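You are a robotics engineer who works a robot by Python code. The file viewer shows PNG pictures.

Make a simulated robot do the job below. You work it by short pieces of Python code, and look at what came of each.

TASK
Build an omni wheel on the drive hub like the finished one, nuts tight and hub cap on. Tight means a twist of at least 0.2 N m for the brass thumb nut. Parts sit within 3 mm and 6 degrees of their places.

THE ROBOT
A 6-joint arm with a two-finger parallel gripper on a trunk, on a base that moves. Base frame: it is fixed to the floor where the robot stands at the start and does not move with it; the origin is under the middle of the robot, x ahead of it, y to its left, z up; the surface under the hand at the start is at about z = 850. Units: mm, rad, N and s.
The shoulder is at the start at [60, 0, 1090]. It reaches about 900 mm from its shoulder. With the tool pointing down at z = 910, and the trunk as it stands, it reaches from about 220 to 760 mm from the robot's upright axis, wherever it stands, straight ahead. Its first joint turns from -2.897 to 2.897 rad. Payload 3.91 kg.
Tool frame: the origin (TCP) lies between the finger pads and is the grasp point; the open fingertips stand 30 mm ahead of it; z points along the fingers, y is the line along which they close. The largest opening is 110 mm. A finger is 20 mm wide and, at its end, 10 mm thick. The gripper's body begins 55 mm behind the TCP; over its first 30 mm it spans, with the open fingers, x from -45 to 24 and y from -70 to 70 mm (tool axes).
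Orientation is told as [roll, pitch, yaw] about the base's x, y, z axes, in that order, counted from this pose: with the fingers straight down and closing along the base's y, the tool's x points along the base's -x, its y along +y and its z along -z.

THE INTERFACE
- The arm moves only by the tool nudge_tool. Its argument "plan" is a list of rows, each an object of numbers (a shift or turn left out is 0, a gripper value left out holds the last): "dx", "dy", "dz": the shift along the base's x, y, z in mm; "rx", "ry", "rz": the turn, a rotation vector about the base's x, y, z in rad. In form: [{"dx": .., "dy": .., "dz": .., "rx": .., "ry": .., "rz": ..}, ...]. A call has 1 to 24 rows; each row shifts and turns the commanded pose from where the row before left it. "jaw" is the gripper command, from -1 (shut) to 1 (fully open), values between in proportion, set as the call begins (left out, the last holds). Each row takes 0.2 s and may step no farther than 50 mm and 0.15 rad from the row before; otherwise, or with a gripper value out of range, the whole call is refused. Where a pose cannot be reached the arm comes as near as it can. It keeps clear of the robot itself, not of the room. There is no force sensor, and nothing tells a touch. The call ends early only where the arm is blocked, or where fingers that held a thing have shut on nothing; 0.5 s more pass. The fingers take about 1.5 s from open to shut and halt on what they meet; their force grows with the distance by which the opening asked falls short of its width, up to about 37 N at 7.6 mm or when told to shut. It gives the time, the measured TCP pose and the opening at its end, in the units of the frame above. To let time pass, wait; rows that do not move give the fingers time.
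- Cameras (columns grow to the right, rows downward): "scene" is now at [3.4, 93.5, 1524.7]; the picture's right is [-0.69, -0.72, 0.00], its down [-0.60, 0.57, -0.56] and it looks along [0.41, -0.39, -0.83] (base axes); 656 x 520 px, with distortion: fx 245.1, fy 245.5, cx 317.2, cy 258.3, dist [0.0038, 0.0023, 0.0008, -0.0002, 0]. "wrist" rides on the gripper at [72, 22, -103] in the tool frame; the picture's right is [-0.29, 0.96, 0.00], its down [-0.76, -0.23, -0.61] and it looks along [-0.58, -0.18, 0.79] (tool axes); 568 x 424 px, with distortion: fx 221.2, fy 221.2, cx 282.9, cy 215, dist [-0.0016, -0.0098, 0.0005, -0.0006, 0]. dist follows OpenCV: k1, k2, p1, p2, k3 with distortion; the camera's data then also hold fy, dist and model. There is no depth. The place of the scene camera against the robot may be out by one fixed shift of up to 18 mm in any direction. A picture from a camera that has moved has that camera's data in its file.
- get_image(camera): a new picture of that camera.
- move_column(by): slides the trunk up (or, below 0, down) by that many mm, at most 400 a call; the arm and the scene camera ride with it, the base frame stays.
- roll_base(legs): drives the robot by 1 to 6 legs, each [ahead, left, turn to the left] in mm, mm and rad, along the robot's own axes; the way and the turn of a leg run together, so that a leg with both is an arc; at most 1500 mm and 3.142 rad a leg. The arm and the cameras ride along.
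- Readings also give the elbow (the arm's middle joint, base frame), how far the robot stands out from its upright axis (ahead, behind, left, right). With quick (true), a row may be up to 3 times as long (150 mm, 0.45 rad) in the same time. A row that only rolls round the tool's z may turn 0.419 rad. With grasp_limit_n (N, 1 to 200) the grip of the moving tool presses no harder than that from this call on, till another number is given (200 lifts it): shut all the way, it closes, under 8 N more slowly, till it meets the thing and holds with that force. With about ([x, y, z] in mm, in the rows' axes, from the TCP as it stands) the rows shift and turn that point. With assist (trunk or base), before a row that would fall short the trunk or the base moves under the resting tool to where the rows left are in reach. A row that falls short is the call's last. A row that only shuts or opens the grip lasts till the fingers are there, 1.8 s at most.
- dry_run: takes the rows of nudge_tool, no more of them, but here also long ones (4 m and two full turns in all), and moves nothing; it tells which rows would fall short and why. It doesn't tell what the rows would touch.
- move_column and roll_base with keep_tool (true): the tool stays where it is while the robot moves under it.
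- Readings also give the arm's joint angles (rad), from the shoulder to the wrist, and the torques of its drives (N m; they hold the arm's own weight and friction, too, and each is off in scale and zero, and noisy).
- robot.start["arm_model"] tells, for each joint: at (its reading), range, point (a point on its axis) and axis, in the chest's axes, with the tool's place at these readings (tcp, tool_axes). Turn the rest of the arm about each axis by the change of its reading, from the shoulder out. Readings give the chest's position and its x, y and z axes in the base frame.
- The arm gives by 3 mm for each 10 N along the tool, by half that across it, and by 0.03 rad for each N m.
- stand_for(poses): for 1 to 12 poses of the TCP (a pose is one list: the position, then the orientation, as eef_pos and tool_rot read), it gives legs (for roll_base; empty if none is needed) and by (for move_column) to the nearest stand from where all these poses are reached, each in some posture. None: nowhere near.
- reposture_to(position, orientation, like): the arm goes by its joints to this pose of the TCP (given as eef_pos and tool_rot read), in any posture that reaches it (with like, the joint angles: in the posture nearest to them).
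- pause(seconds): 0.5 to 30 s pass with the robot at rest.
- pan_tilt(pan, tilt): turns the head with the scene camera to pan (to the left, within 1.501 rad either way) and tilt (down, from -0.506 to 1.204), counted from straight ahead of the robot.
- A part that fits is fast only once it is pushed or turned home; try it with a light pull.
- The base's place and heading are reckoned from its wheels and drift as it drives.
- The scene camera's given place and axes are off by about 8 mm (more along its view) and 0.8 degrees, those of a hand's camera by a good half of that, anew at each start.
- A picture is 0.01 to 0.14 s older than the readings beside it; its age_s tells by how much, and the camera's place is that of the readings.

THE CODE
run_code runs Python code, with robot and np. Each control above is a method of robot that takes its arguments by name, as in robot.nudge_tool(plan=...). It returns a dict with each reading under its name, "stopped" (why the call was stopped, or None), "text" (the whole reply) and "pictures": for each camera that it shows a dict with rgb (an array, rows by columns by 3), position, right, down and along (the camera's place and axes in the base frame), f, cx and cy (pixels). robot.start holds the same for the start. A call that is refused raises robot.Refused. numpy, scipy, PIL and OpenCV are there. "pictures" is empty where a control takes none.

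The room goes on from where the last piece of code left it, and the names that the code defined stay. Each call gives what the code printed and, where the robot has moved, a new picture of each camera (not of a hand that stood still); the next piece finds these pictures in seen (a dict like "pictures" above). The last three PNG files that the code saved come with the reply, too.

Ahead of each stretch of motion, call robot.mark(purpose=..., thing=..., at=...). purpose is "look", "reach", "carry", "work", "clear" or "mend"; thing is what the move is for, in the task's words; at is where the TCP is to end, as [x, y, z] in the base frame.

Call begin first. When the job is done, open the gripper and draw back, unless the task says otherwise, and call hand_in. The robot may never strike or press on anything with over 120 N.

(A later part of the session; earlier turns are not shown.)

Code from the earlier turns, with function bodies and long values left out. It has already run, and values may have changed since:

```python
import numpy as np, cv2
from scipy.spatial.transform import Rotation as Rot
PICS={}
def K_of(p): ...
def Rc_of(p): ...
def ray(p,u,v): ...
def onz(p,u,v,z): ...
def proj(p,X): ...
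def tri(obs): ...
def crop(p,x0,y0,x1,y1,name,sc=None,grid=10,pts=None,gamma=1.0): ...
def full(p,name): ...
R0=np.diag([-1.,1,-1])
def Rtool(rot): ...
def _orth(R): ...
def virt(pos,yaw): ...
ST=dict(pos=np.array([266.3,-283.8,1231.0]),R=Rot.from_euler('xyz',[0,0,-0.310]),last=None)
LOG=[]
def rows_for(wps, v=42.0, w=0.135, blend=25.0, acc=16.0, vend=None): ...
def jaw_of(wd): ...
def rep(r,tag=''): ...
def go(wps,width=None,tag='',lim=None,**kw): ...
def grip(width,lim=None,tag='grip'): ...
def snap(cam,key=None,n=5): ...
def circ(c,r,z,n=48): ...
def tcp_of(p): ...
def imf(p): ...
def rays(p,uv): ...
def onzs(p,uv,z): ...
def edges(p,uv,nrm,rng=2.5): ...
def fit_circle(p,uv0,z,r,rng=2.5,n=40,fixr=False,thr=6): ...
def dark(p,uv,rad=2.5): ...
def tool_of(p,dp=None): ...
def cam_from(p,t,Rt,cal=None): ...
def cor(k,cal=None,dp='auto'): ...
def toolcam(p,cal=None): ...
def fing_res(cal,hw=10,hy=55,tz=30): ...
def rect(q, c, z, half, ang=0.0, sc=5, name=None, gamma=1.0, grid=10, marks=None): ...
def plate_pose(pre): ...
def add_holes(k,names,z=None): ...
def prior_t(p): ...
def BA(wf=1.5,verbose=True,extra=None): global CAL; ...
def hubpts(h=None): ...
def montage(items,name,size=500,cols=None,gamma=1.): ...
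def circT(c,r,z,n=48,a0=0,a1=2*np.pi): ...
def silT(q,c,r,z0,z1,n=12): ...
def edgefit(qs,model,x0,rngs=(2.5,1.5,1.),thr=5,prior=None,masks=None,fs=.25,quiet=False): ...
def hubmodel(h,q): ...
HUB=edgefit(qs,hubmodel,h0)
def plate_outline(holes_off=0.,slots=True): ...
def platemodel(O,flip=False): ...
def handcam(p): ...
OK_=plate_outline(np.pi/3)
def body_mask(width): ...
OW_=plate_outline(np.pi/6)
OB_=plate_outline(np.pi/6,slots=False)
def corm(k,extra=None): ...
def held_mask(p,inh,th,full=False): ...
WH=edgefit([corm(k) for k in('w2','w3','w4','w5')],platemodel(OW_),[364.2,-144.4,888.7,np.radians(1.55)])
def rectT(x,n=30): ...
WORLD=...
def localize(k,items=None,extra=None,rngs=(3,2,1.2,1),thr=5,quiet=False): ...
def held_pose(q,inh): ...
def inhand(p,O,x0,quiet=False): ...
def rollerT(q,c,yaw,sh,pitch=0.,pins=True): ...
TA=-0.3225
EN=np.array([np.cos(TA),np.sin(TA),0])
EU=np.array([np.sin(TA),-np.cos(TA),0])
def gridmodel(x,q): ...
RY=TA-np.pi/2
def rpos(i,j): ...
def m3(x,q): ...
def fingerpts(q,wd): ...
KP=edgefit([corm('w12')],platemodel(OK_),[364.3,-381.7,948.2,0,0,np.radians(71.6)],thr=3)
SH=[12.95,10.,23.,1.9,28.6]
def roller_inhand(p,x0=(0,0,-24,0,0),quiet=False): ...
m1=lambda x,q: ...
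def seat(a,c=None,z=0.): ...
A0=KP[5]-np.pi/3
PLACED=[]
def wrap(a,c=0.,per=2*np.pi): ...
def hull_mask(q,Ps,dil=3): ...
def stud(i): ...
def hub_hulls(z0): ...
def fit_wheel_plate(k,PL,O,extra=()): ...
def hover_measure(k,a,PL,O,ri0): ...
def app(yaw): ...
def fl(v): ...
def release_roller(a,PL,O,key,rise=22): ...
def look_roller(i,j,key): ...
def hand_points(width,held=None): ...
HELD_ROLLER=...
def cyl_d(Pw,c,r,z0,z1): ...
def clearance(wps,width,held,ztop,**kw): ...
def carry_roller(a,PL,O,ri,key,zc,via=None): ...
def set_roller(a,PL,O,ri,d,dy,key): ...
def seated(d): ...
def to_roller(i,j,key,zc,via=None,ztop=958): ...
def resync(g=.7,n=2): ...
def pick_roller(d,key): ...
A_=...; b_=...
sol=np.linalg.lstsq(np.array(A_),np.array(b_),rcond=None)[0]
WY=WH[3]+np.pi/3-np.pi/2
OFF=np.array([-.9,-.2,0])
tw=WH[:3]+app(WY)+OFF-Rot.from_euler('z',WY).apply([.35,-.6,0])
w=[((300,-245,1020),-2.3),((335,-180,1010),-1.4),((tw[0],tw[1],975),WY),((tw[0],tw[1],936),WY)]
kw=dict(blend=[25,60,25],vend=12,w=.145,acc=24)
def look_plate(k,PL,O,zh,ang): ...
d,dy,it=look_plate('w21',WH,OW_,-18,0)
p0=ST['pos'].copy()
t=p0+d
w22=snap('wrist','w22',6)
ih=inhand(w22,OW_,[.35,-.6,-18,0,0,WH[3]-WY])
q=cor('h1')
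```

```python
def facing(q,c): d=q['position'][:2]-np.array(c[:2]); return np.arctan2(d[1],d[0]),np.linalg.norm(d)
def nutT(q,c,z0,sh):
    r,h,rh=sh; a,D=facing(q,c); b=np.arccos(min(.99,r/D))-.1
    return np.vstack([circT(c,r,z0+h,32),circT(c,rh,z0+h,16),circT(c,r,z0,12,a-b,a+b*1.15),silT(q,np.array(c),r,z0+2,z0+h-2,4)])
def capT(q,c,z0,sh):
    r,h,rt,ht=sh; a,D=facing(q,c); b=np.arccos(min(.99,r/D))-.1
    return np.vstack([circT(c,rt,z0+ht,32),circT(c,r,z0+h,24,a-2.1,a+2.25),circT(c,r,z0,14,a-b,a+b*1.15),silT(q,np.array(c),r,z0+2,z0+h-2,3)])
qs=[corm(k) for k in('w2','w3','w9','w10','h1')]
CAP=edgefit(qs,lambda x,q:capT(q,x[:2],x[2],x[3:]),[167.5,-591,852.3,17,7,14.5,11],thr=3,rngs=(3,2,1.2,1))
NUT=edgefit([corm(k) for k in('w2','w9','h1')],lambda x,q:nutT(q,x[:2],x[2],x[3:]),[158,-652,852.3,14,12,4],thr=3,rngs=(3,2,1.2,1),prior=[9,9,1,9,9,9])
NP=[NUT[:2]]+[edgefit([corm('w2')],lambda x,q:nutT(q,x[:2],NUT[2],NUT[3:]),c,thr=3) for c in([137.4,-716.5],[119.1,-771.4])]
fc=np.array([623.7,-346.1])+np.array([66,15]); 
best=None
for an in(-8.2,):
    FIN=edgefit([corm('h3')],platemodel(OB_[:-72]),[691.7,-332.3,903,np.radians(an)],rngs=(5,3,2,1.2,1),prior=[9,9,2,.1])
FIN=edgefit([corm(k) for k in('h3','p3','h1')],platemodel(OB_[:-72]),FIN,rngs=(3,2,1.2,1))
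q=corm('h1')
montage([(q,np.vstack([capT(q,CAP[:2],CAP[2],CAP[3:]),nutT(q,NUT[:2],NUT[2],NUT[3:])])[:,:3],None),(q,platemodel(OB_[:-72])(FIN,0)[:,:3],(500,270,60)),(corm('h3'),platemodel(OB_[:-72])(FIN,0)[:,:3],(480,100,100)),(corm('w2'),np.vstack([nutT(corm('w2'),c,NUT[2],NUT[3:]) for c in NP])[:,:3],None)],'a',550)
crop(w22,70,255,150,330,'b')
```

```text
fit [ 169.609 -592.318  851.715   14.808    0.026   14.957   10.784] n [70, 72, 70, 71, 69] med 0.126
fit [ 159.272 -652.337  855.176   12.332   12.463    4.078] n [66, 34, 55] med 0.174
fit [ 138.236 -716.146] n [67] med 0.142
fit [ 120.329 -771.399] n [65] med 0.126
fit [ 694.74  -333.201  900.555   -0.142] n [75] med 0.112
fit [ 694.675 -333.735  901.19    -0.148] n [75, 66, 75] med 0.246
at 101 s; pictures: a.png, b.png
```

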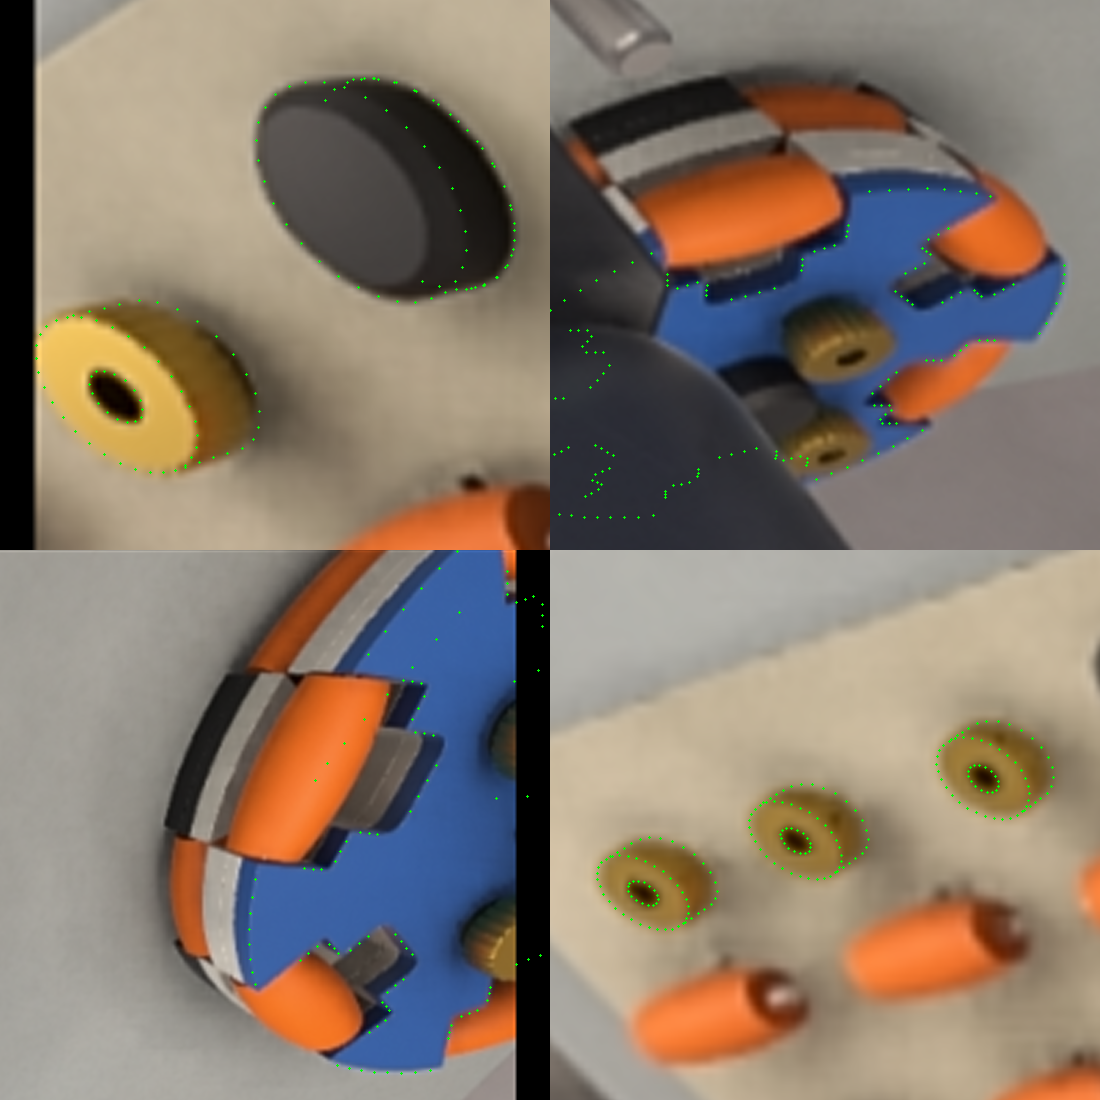

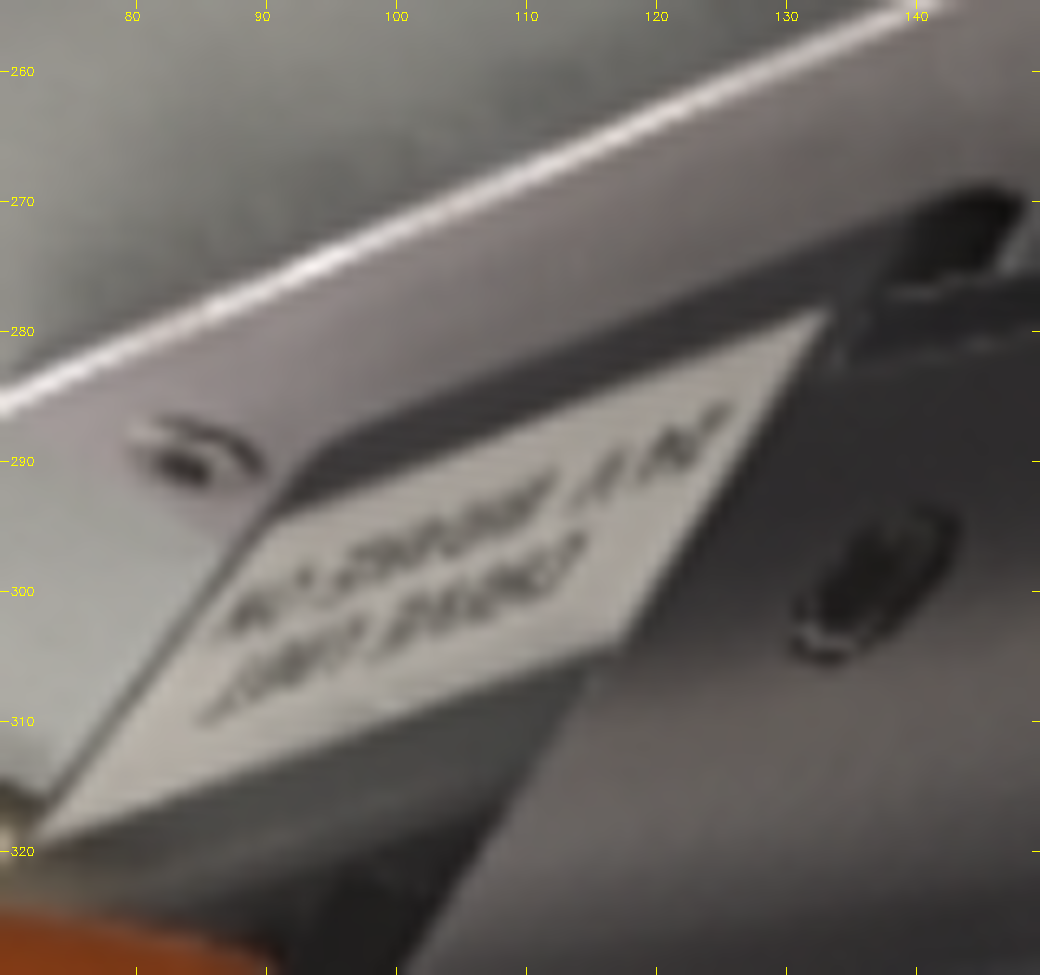

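```python
CAP=edgefit(qs,lambda x,q:capT(q,x[:2],x[2],x[3:]),[169.6,-592.3,851.8,15,9.5,12,13],thr=2,rngs=(1.5,1.2,1))
WORLD['fin']=platemodel(OB_[:-72])(FIN,0)
def hub_target(ih,ang):
    yw=wrap(ang-ih[5],ST['yaw']-.35,2*np.pi/3); t=np.r_[HUB[:2],0]+app(yw)+OFF-Rot.from_euler('z',yw).apply([ih[0],ih[1],0]); return t[:2],yw
t,yw=hub_target(ih,HUB[2]-np.pi/6); print(t,yw)
resync(.5); p0=ST['pos'].copy()
robot.mark(purpose="carry",thing="white wheel plate",at=fl([t[0],t[1],994]))
go([((p0[0],p0[1],1068),WY),((t[0],t[1],1070),yw),((t[0],t[1],1050),yw)],tag='hover white',blend=[70,18],vend=9)
def plate_over_hub(k,O,ih,th,items,rollers=()):
    p=snap('wrist',k,8); i2=inhand(p,O,ih); p['xmask']=held_mask(p,i2,th,full=th>20)
    q=cor(k); ex=np.vstack([capT(q,CAP[:2],CAP[2],CAP[3:])]+[nutT(q,c,NUT[2],NUT[3:]) for c in NP]+[rollerT(q,rpos(i,j),TA+np.pi/2,SH) for i,j in rollers])
    q=localize(k,items,ex,rngs=(4,3,2,1.2,1)); c,an=held_pose(q,i2); print('plate',c.round(2),np.degrees(an).round(2),'off',(c[:2]-HUB[:2]).round(2))
    Mo=np.vstack([WORLD[i] for i in items]+[ex])[:,:3]; Mo=Mo[((Mo-q['position'])@q['along'])>.4*np.linalg.norm(Mo-q['position'],axis=1)]
    crop(q,0,0,568,330,'a',pts=proj(q,Mo),grid=20); return c,an,i2
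c,an,i2=plate_over_hub('w23',OW_,ih,27.5,['tray','blue','fin'],[(2,0),(3,0)])
```

```text
fit [ 169.524 -592.384  851.667   14.857   10.567   11.997   14.277] n [67, 70, 71, 70, 72] med 0.123
[ 362.29917986 -380.54961235] -0.8463916433782165
hover white t 103.7 cmd [ 362.3 -380.5 1050. ] -0.846 got [363.2, -379.3, 1047.7] [0.001, 0.005, -0.843] err [ 0.9  1.2 -2.3] grip 103.4 tq [-0.51, -15.56, 0.49, -7.9, -0.02, 0.03, 0.02] 
fit [  1.175  -0.617 -18.293   0.006  -0.004   0.524] n [170] med 0.13
loc w23 t [ 364.69 -379.37 1048.39] [ 0.0013  0.0045 -0.8439] t-cmd [ 2.39  1.18 -1.61] dp [ 0.9934  1.0883 -0.1371  0.0015 -0.0006  0.0008] n 568 med 0.13
plate [ 364.97 -380.58 1030.09] [  0.51  -0.04 -18.36] off [0.69 0.95]
at 104 s; pictures: scene, wrist, a.png
```

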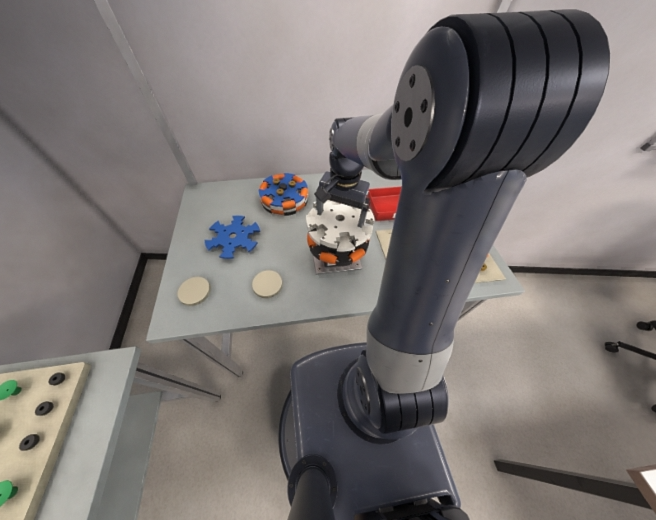

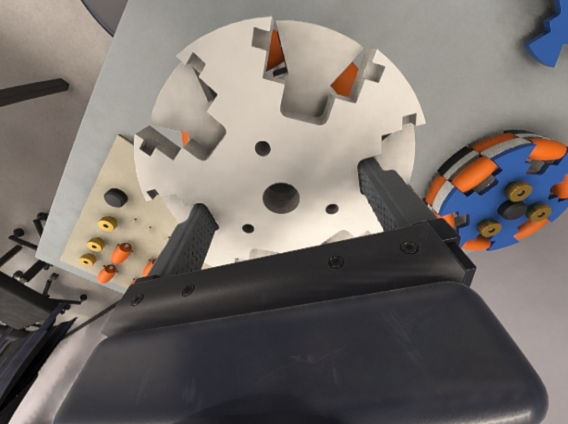

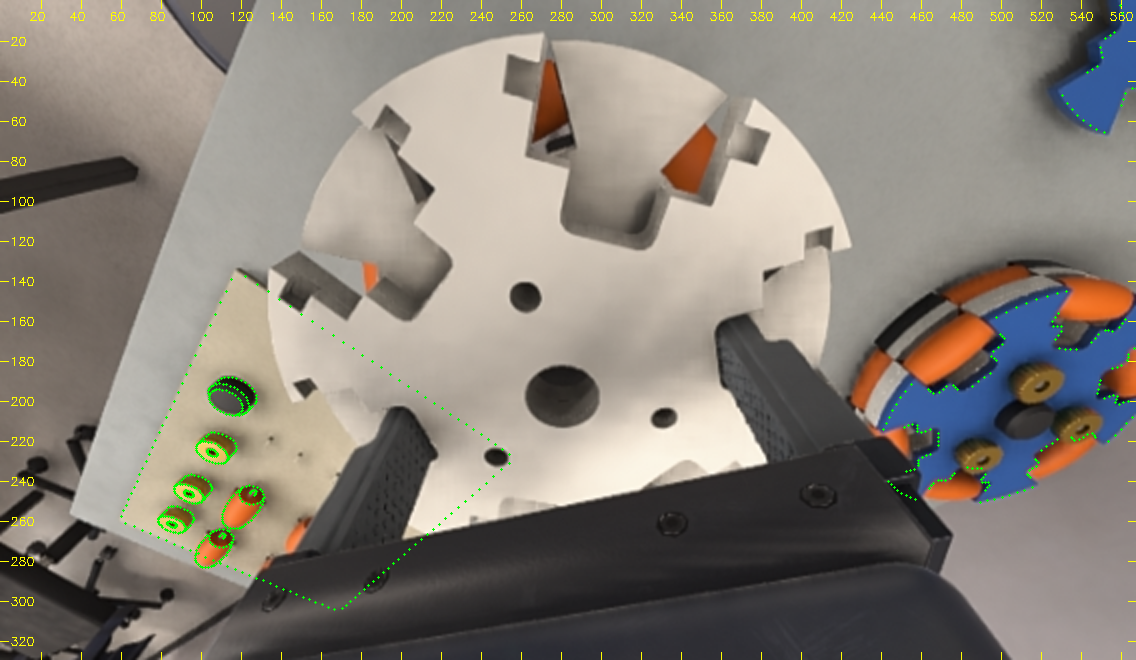

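```python
p0=ST['pos'].copy(); t=p0[:2]+[-.5,-1.1]; ro=[-.003,0,yw-.001]
go([((t[0],t[1],p0[2]-3),ro),((t[0],t[1],p0[2]-15),ro)],tag='onto studs',blend=1,v=5,acc=5)
c,an,i2=plate_over_hub('w24',OW_,ih,27.5,['tray','blue','fin'],[(2,0),(3,0)])
crop(PICS['w23'],420,125,568,255,'b')
```

```text
onto studs t 104.8 cmd [ 361.8 -381.6 1035. ] -0.847 got [362.8, -382.1, 1033.1] [0.002, 0.006, -0.842] err [ 1.  -0.5 -1.9] grip 103.4 tq [0.94, -16.1, 0.51, -7.94, -0.23, -0.15, -0.04] 
fit [  1.191  -0.604 -18.281   0.006  -0.002   0.524] n [170] med 0.127
loc w24 t [ 363.99 -381.56 1033.96] [ 0.0028  0.0082 -0.8419] t-cmd [ 2.2   0.09 -1.04] dp [ 0.5838  1.1417 -0.6348  0.0006  0.0001  0.0003] n 549 med 0.14
plate [ 364.28 -382.71 1015.67] [  0.72   0.23 -18.24] off [-0.   -1.18]
at 105 s; pictures: scene, wrist, a.png, b.png
```

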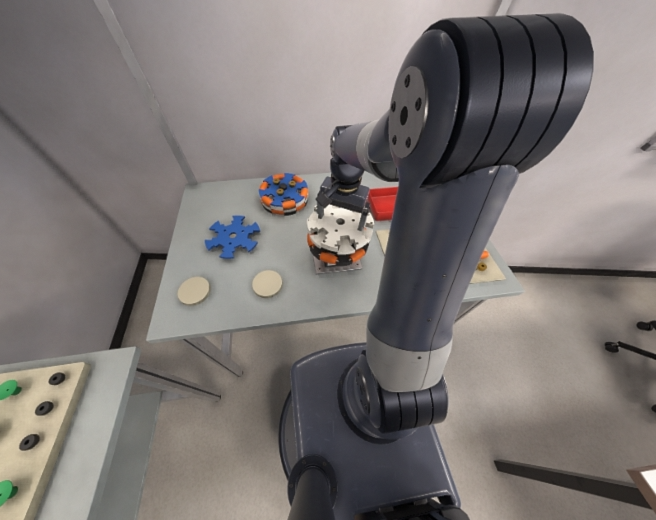

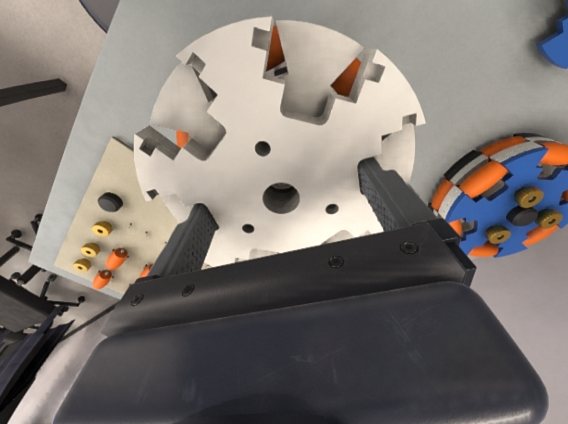

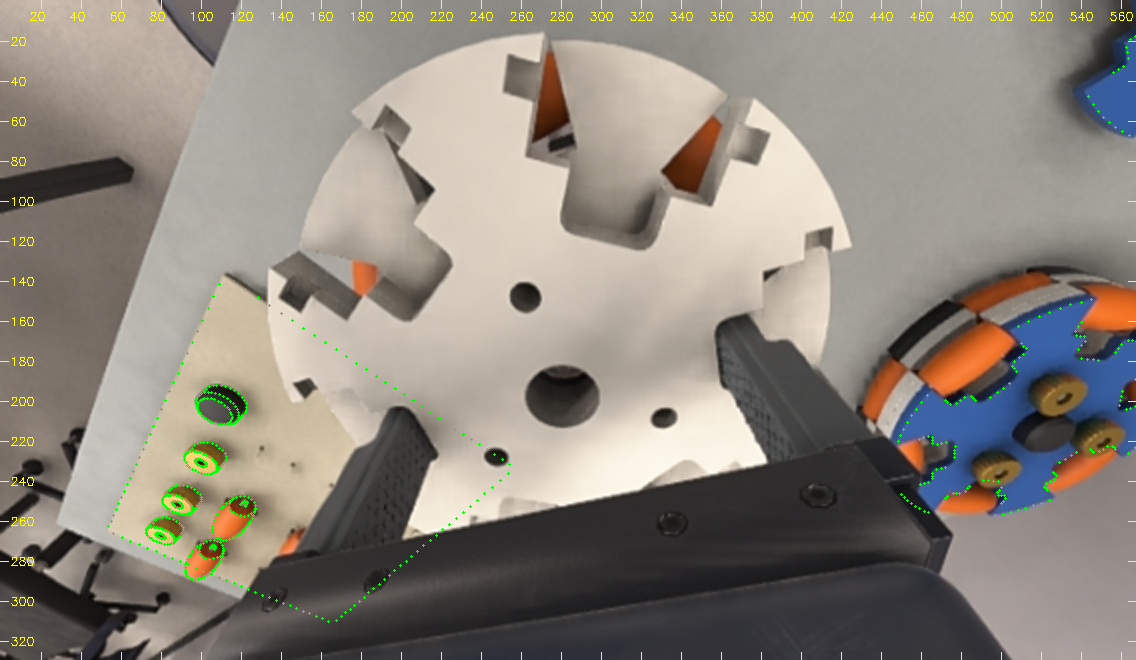

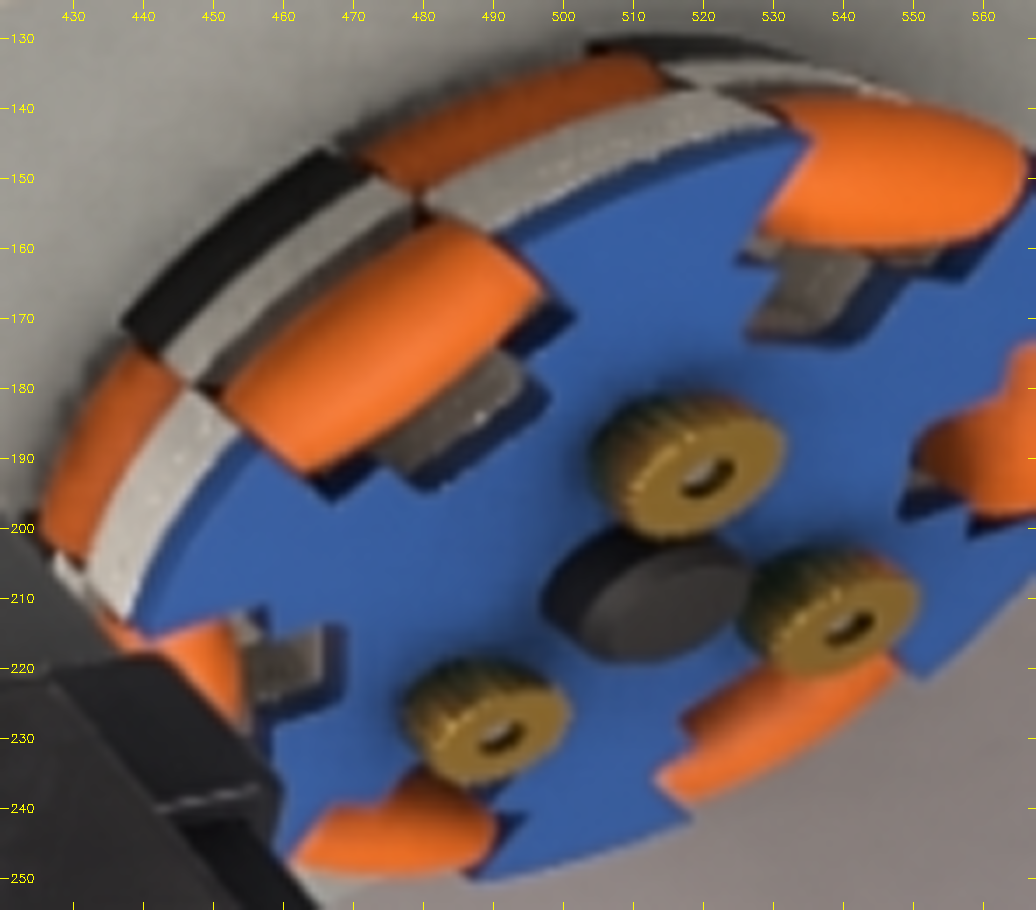

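```python
p0=ST['pos'].copy(); t=p0[:2]+[.1,.8]; ro=[-.006,-.003,yw-.003]
go([((t[0],t[1],p0[2]-4),ro),((t[0],t[1],992.5),ro)],tag='seat white',blend=1,v=10,acc=4,vend=4)
c,an,i2=plate_over_hub('w25',OW_,ih,27.5,['tray','blue','fin'],[(2,0),(3,0)])
s25=snap('scene','s25',8); crop(s25,295,200,385,285,'b')
```

```text
seat white t 106.3 cmd [ 361.9 -380.8  992.5] -0.849 got [361.8, -381.7, 998.5] [-0.004, 0.002, -0.846] err [-0.1 -0.9  6. ] grip 103.4 tq [0.35, -10.14, 0.55, -4.61, -0.55, -0.69, 0.1] 
fit [  1.387  -0.529 -18.496   0.024   0.033   0.524] n [151] med 0.216
loc w25 t [ 364.48 -381.    997.98] [-0.0023  0.0066 -0.8438] t-cmd [ 2.58 -0.15  5.48] dp [ 0.2547 -0.5388 -1.2024  0.0015 -0.     -0.0018] n 515 med 0.13
plate [ 364.89 -382.32  979.47] [  1.47   2.26 -18.33] off [ 0.61 -0.8 ]
at 106 s; pictures: scene, wrist, a.png, b.png
```

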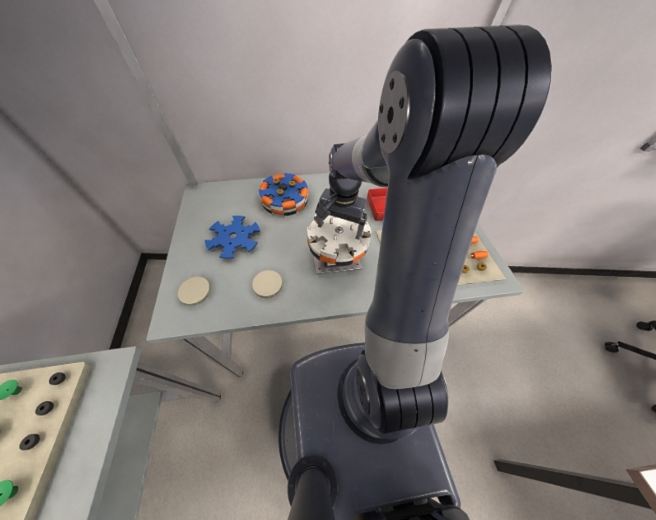

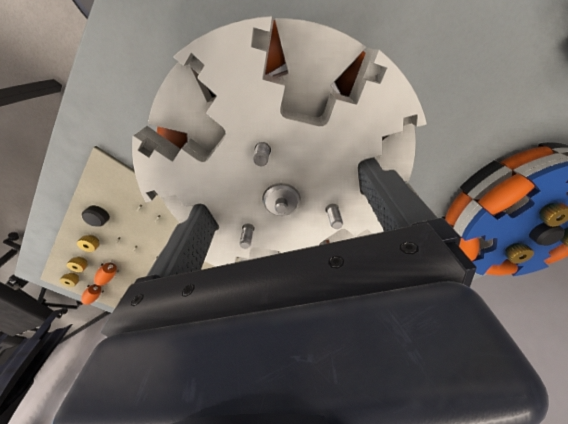

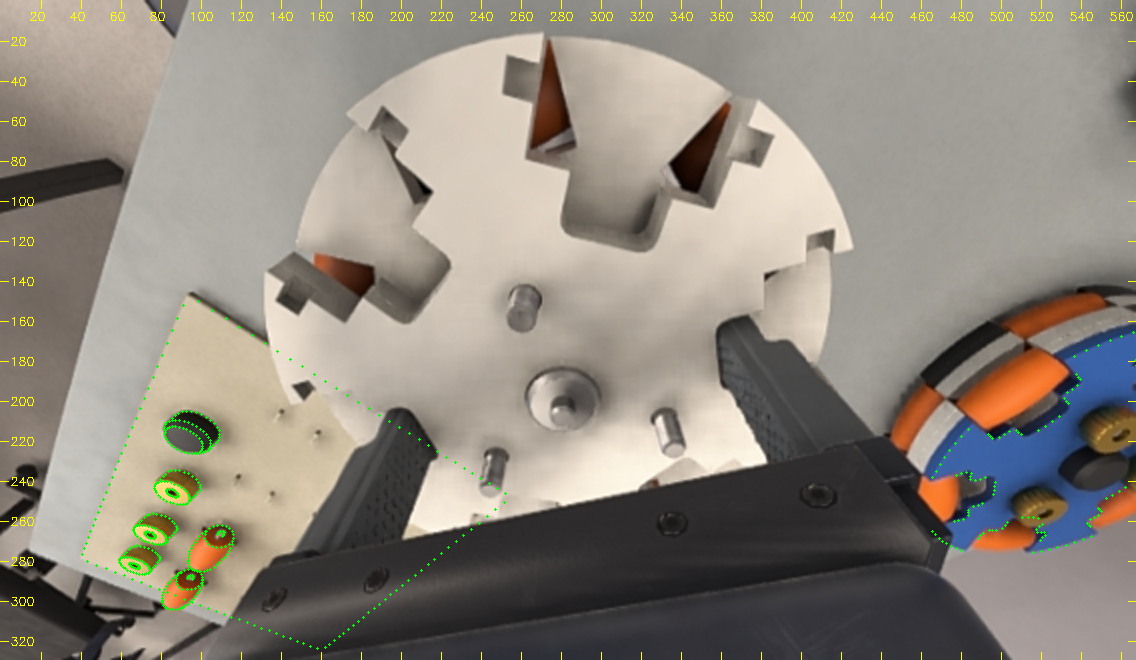

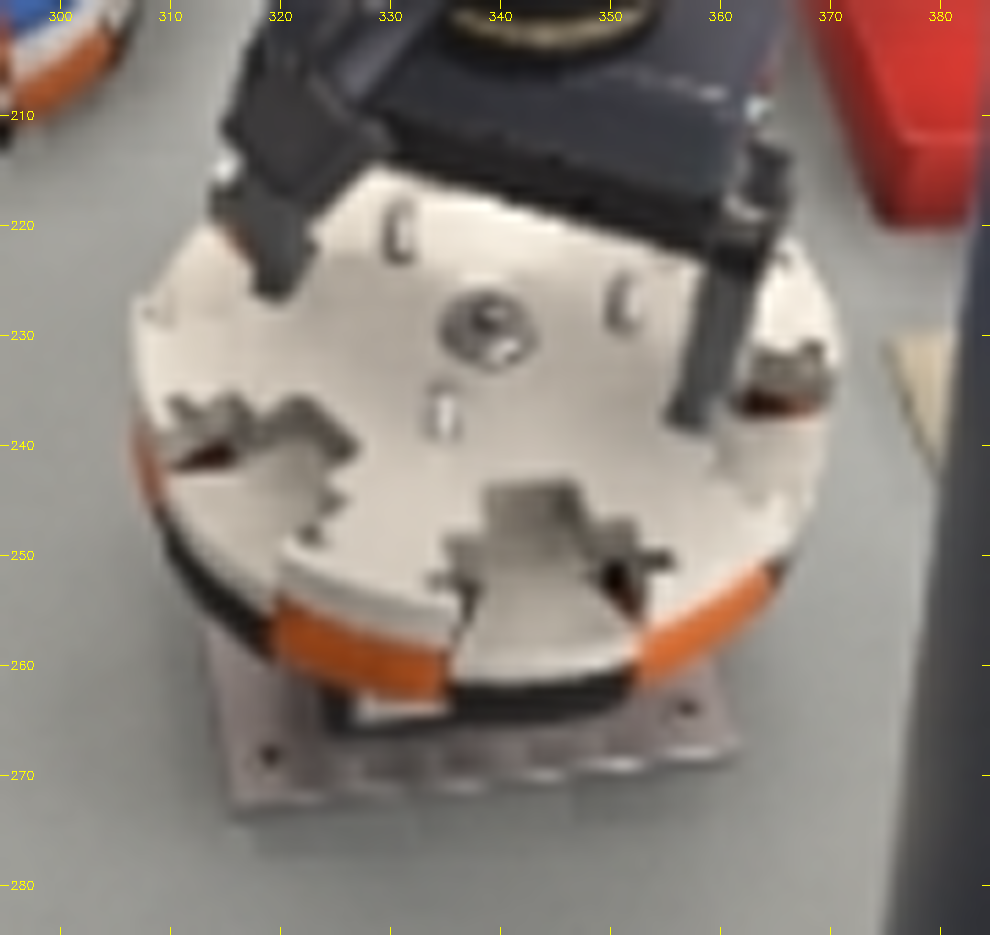

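```python
q=corm('w25'); crop(q,230,5,400,135,'a',gamma=.6); crop(q,125,90,225,175,'b',gamma=.6)
q=cor('w25'); q['mask']=body_mask(103.4)
def studtop(h,q,z0):
    L=[circT(h[:2],10.3,983.3,24)]
    for i in range(3):
        a=h[2]+i*2*np.pi/3; c=h[:2]+36*np.array([np.cos(a),np.sin(a)]); L+=[silT(q,c,3.5,z0+2,995,10)]
    return np.vstack(L)
h=edgefit([q],lambda x,q:studtop(x,q,980),HUB[:3]); print(np.degrees(h[2]))
# rollers relative to the black plate in the last clear picture
q=corm('w20'); q['mask']=body_mask(33)|hull_mask(q,hub_hulls(949),3)
for k in range(6):
    a_=A0+k*np.pi/3-.002; s_=seat(a_,KP,KP[2]-3.8); er=np.array([np.cos(a_),np.sin(a_),0]);et=np.array([-er[1],er[0],0])
    def m(v,q):
        T=rollerT(q,s_+v[0]*er+v[1]*et+[0,0,v[2]],a_+np.pi/2,SH); return T[keep]
    keep=rollerT(q,s_,a_+np.pi/2,SH)[:,2]>s_[2]-1
    try: print(round(np.degrees(a_)),edgefit([q],m,[0,0,0],prior=[3,3,.3],quiet=True).round(2))
    except Exception as e: print(e)
```

```text
fit [ 365.265 -381.786    0.198] n [63] med 0.165
11.348727129252703
12 [0.07 1.35 1.97]
72 [-0.12 -0.36  1.84]
132 [ 0.07 -1.53  0.9 ]
192 [ 0.84 -0.14  0.  ]
252 [-2.58 -1.05  0.01]
312 [-0.44  0.94  1.1 ]
at 106 s; pictures: a.png, b.png
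```

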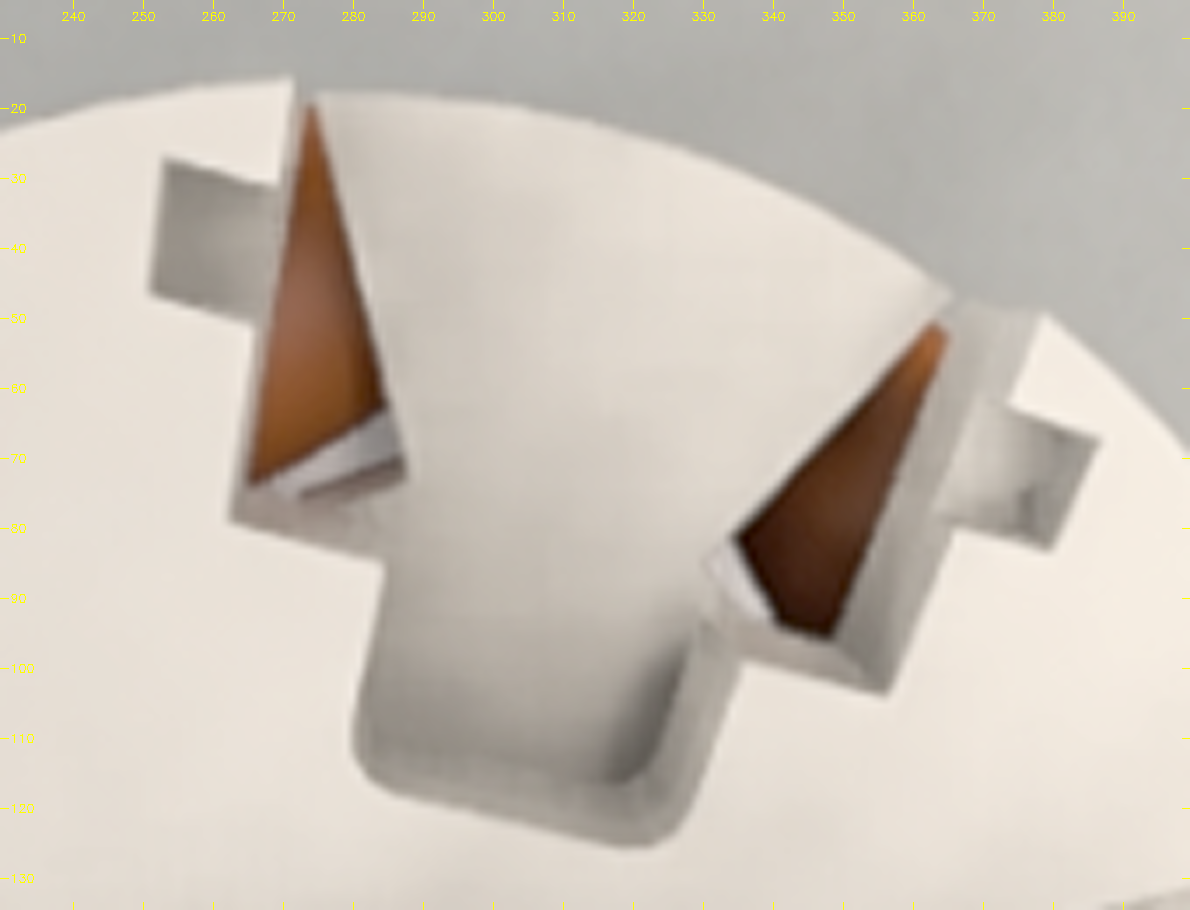

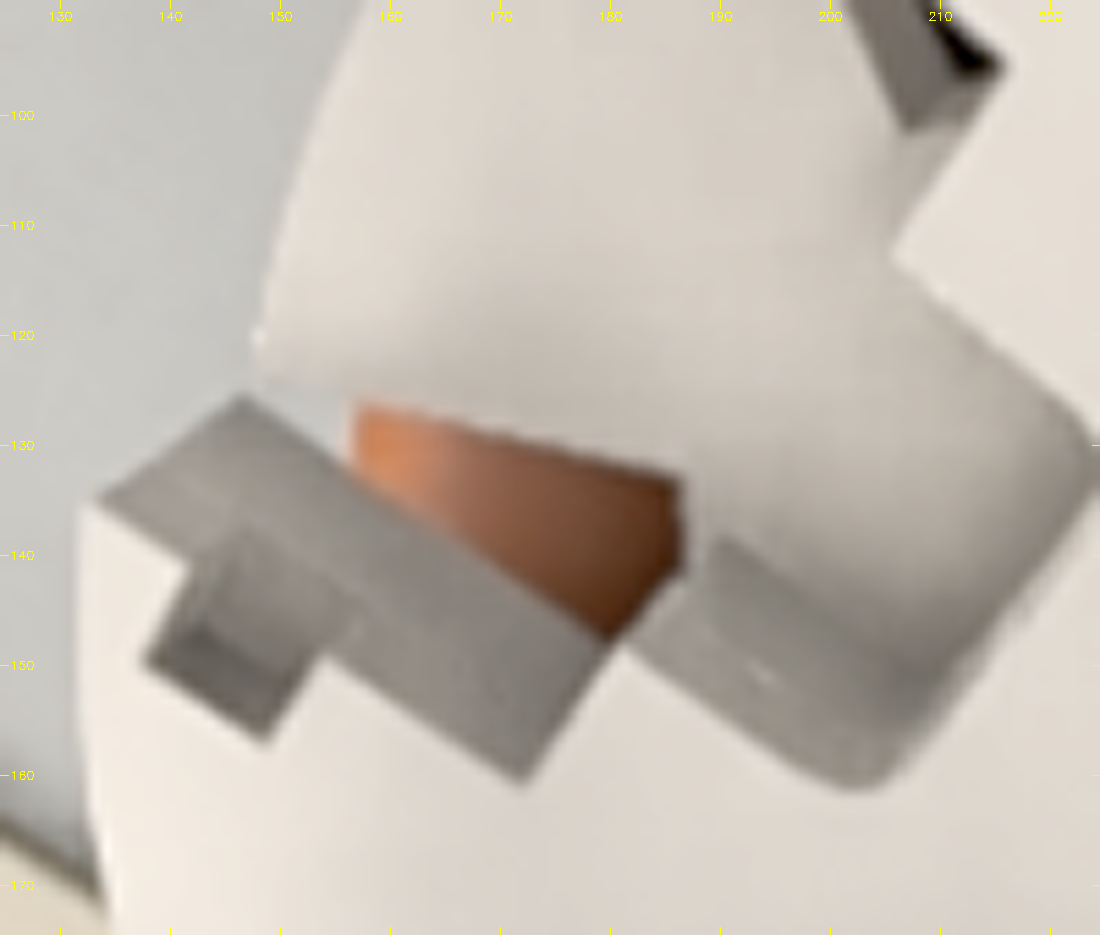

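```python
p0=ST['pos'].copy(); ro=ST['R'].as_euler('xyz'); ro2=ro+[0,0,-.012]; t=p0[:2]+[.3,.1]
robot.mark(purpose="mend",thing="white wheel plate",at=fl([t[0],t[1],994]))
go([((p0[0],p0[1],999),ro),((t[0],t[1],999),ro2),((t[0],t[1],991.5),ro2)],tag='reseat white',blend=.5,v=3.5,w=.007,acc=5,vend=4)
c,an,i2=plate_over_hub('w26',OW_,ih,27.5,['tray','blue','fin'],[(2,0),(3,0)])
```

```text
reseat white t 107.8 cmd [ 362.2 -380.7  991.5] -0.861 got [362.3, -380.4, 995.7] [-0.005, -0.007, -0.855] err [0.1 0.3 4.2] grip 103.4 tq [0.69, -12.19, 0.52, -4.33, -0.17, -0.07, -0.03] 
fit [  1.136  -0.594 -18.595   0.013   0.009   0.524] n [150] med 0.152
loc w26 t [ 364.85 -380.62  994.8 ] [-0.0029 -0.0044 -0.8541] t-cmd [2.65 0.13 3.3 ] dp [ 1.165  -0.0562 -0.0208  0.001  -0.0012 -0.0002] n 515 med 0.14
plate [ 365.17 -381.97  976.21] [  0.46   0.36 -18.89] off [ 0.89 -0.44]
at 108 s; pictures: scene, wrist, a.png
```

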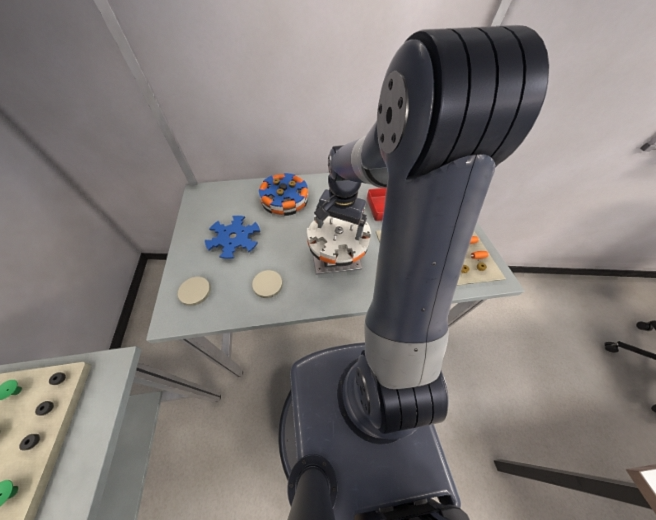

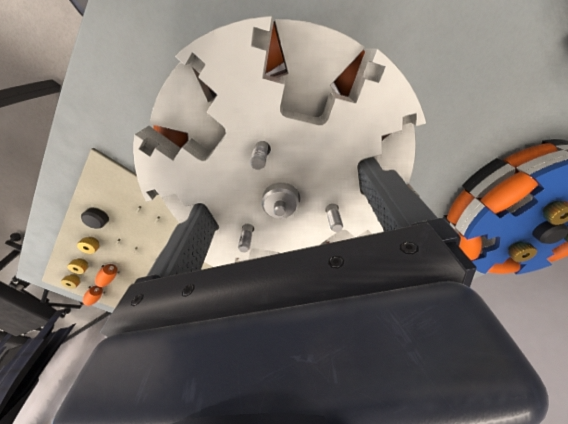

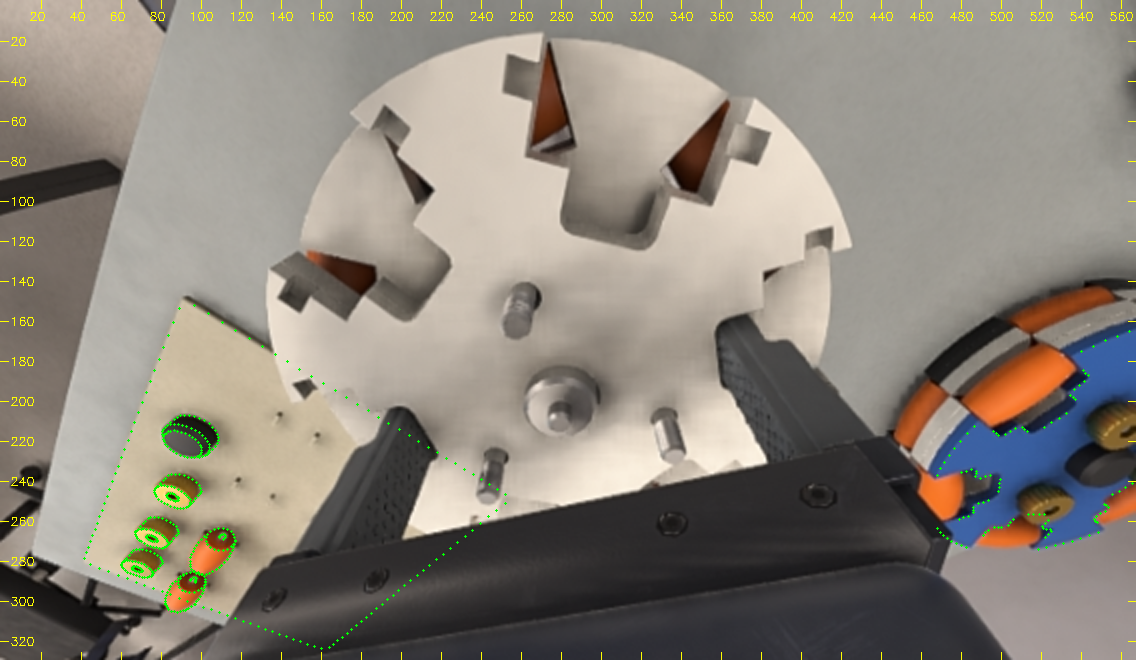

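```python
p0=ST['pos'].copy()
robot.mark(purpose="clear",thing="white wheel plate",at=fl([p0[0],p0[1],1042]))
grip(110)
go([((p0[0],p0[1],1042),[0,0,ST['yaw']])],tag='lift',acc=18)
p=snap('wrist','w27',6); q=cor('w27'); p['xmask']=hull_mask(q,[np.vstack([circ(HUB,95,932),circ(HUB,95,977)])],5)
ex=np.vstack([capT(q,CAP[:2],CAP[2],CAP[3:])]+[nutT(q,c,NUT[2],NUT[3:]) for c in NP])
localize('w27',['tray','blue','fin'],ex,rngs=(4,3,2,1.2,1)); del p['xmask']
q=corm('w27'); q['mask']=q['mask']|hull_mask(q,hub_hulls(976),3)
WP6=edgefit([q],platemodel(OW_),[365,-382,976.2,0,0,np.radians(-18.9)]); WP=edgefit([q],platemodel(OW_),[365,-382,976.2,np.radians(-18.9)]); print(np.degrees(WP6[3:]))
it0=(q,platemodel(OW_)(WP,0)[:,:3],None)
resync(.5)
c=rpos(2,0)+app(RY)+[-.5,-1,0]
robot.mark(purpose="reach",thing="roller",at=fl([c[0],c[1],892.5]))
go([((c[0]+8,c[1]+14,1020),RY+.1),((c[0],c[1],915),RY)],width=33,tag='over roller',blend=70,w=.145,vend=12)
d,it1=look_roller(2,0,'g6'); montage([it0,it1],'a',560)
```

```text
grip t 108.4 cmd [ 362.2 -380.7  991.5] -0.861 got [362.8, -380.5, 992.8] [0.001, -0.006, -0.858] err [0.6 0.2 1.3] grip 109.9 tq [0.31, -11.46, 0.48, -5.53, 0.07, -0.23, 0.05] 
lift t 109.5 cmd [ 362.2 -380.7 1042. ] -0.861 got [363.8, -379.8, 1041.7] [-0.002, 0.001, -0.862] err [ 1.6  0.9 -0.3] grip 110.0 tq [-0.41, -13.81, 0.48, -6.28, -0.07, -0.01, 0.0] 
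loc w27 t [ 364.82 -380.2  1041.7 ] [ 0.0001  0.0023 -0.8616] t-cmd [ 2.62  0.55 -0.3 ] dp [ 1.3704 -0.2645  0.0183  0.0013 -0.0013  0.0009] n 440 med 0.13
fit [ 364.938 -381.951  976.74     0.005    0.002   -0.329] n [181] med 0.122
fit [ 364.941 -381.926  976.686   -0.329] n [181] med 0.126
[  0.25875708   0.08946554 -18.83353249]
over roller t 113.6 cmd [ 180.7 -718.   915. ] -1.893 got [180.4, -718.6, 914.6] [0.003, 0.004, -1.891] err [-0.3 -0.6 -0.4] grip 33.4 tq [-0.35, -19.57, 0.49, -5.41, 0.0, 0.01, 0.01] 
roller (2, 0) [-1.64 -1.92  0.61] 0.001 t-cmd [-1.39 -1.25  1.37] d [  0.7    0.08 -22.26]
at 114 s; pictures: scene, wrist, a.png
```

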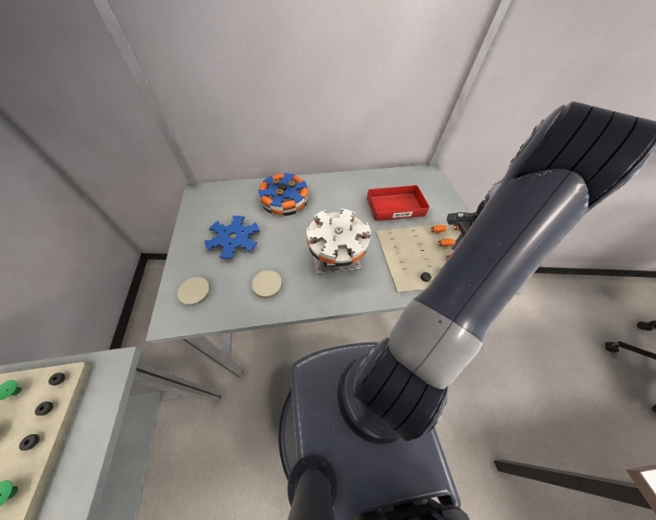

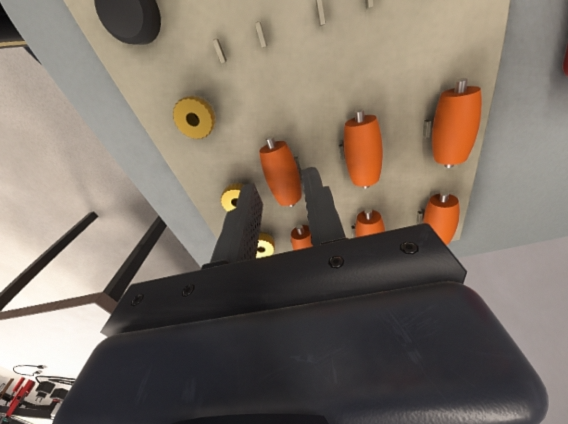

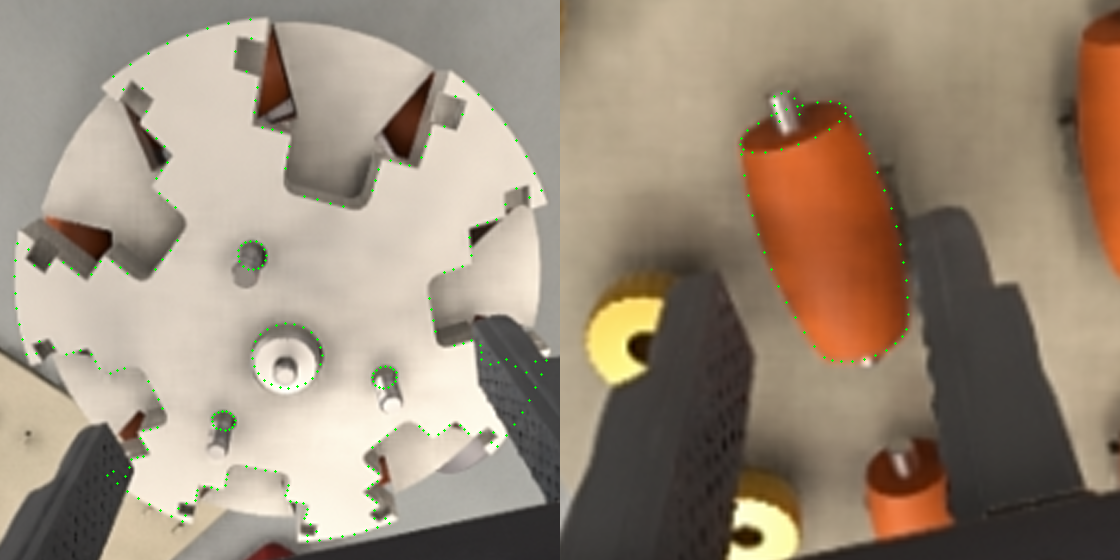

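```python
q=corm('g6'); sh=rpos(2,0)+app(RY)+[-1.64,-1.92,0]-rpos(2,0)
n1=edgefit([q],lambda x,q:nutT(q,x[:2],x[2],x[3:]),[*(NP[0]+sh[:2]),855.8,12.3,12.4,4],prior=[5,5,1,2,2,2])
ns=[n1[:2]]+[edgefit([q],lambda x,q:nutT(q,x[:2],n1[2],n1[3:]),c+sh[:2],rngs=(4,2,1)) for c in NP[1:]]
for c in ns:
    for ij in((2,0),(3,0)):
        v=np.r_[c,0]-(rpos(*ij)+sh); print(ij,'u',(v@EU).round(1),'n',(v@EN).round(1),end='; ')
    print()
montage([(q,nutT(q,c,n1[2],n1[3:])[:,:3],None) for c in ns],'a',400,cols=3)
```

```text
fit [ 153.951 -651.448  855.823   12.519    9.149    4.35 ] n [64] med 0.121
fit [ 132.372 -718.174] n [17] med 0.166
fit [ 113.816 -772.639] n [11] med 0.298
(2, 0) u -55.9 n -45.6; (3, 0) u -140.5 n -45.6; 
(2, 0) u 14.3 n -45.0; (3, 0) u -70.3 n -45.0; 
(2, 0) u 71.8 n -45.3; (3, 0) u -12.8 n -45.3;
at 114 s; pictures: a.png
```

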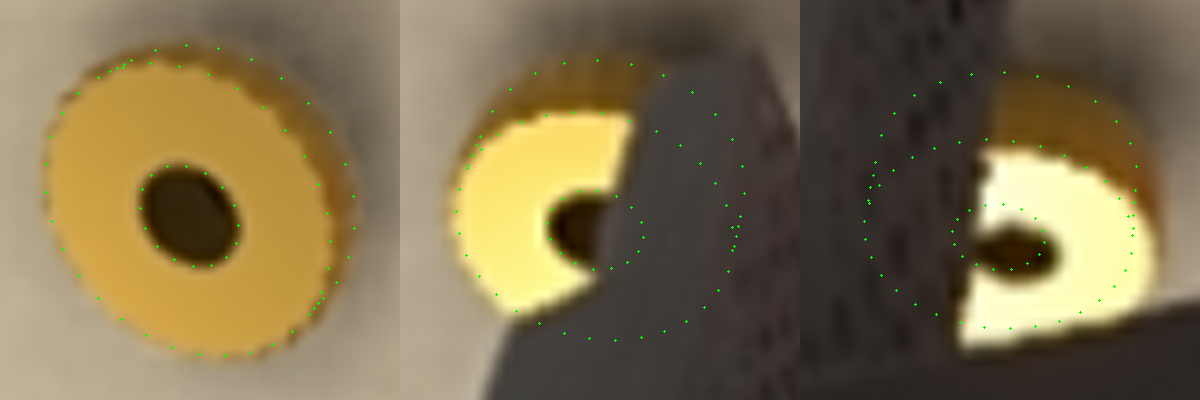

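```python
BIAS=OFF.copy(); B0=WP[3]
def to_roller(i,j,key,zc,via=None,ztop=986):
    c=rpos(i,j)+app(RY)+[-.3,-1,0]; p0=ST['pos'].copy()
    robot.mark(purpose="reach",thing="roller",at=fl([c[0],c[1],892.5]))
    w=[((p0[0],p0[1],zc),None)]+(via or [])+[((c[0],c[1],985),RY),((c[0],c[1],915),RY)]
    kw=dict(blend=[min(25,(zc-p0[2])/2)]+[50]*len(via or [])+[60],vend=12,w=.145)
    cl=clearance(w,33,None,ztop,**kw); assert cl[:,0].min()>6 and cl[3:,1].min()>8
    go(w,tag='over roller',**kw)
    return look_roller(i,j,key)
def pick_roller(d,key):
    p0=ST['pos'].copy(); t=p0+d; ez=np.mean([LOG[-1][3]['eef_pos'][2]-p0[2],.8]); t[2]=.7*(t[2]-.3)+.3*(893.2-ez)
    go([((t[0],t[1],p0[2]-8),RY),(t,RY)],tag='down',blend=3,v=10,acc=8,vend=6)
    r=grip(0); p=snap('wrist',key,6); ri,q,Mo=roller_inhand(p,(0,-.6,-27.8,0,0))
    assert 22.5<r['grip_width']<26 and ri[2]>-29.8, 'bad grip'
    return ri
ri=pick_roller(d*[.8,.8,1],'k6')
a=B0+4*np.pi/3
d,dy,it3=carry_roller(a,WP,OW_,ri,'h6',1048); montage([it3],'a',700)
```

```text
down t 114.9 cmd [ 181.2 -717.9  892.6] -1.893 got [180.2, -718.2, 893.1] [0.003, 0.004, -1.891] err [-1.  -0.3  0.5] grip 33.4 tq [-0.37, -20.06, 0.55, -5.11, 0.03, -0.02, 0.01] 
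grip t 115.5 cmd [ 181.2 -717.9  892.6] -1.893 got [180.5, -717.9, 893.0] [0.001, 0.004, -1.891] err [-0.7  0.   0.4] grip 24.2 tq [-0.14, -19.42, 0.52, -5.69, 0.04, 0.14, -0.03] 
fit [  1.564  -0.771 -28.419  -0.002   0.004] n [36] med 0.087
rows 17 stud clr 25.0 wheel clr [187 187 188 195 205 200 181 165 135 103  72  45  29  21  10  -4  -9]
hover t 119.9 cmd [ 302.5 -433.1 1018.3] -0.853 got [301.4, -434.2, 1019.3] [-0.003, -0.003, -0.854] err [-1.1 -1.1  1. ] grip 24.2 tq [0.4, -11.79, 0.49, -6.35, 0.01, -0.03, -0.07] 
inhand chg [-0.045  0.196  0.364  0.     0.003] plate [-0.679  0.432  0.831 -0.   ] d [  1.24   0.91 -18.53] rad/tan -1.53 0.13 dyaw 0.0027
at 120 s; pictures: scene, wrist, a.png
```

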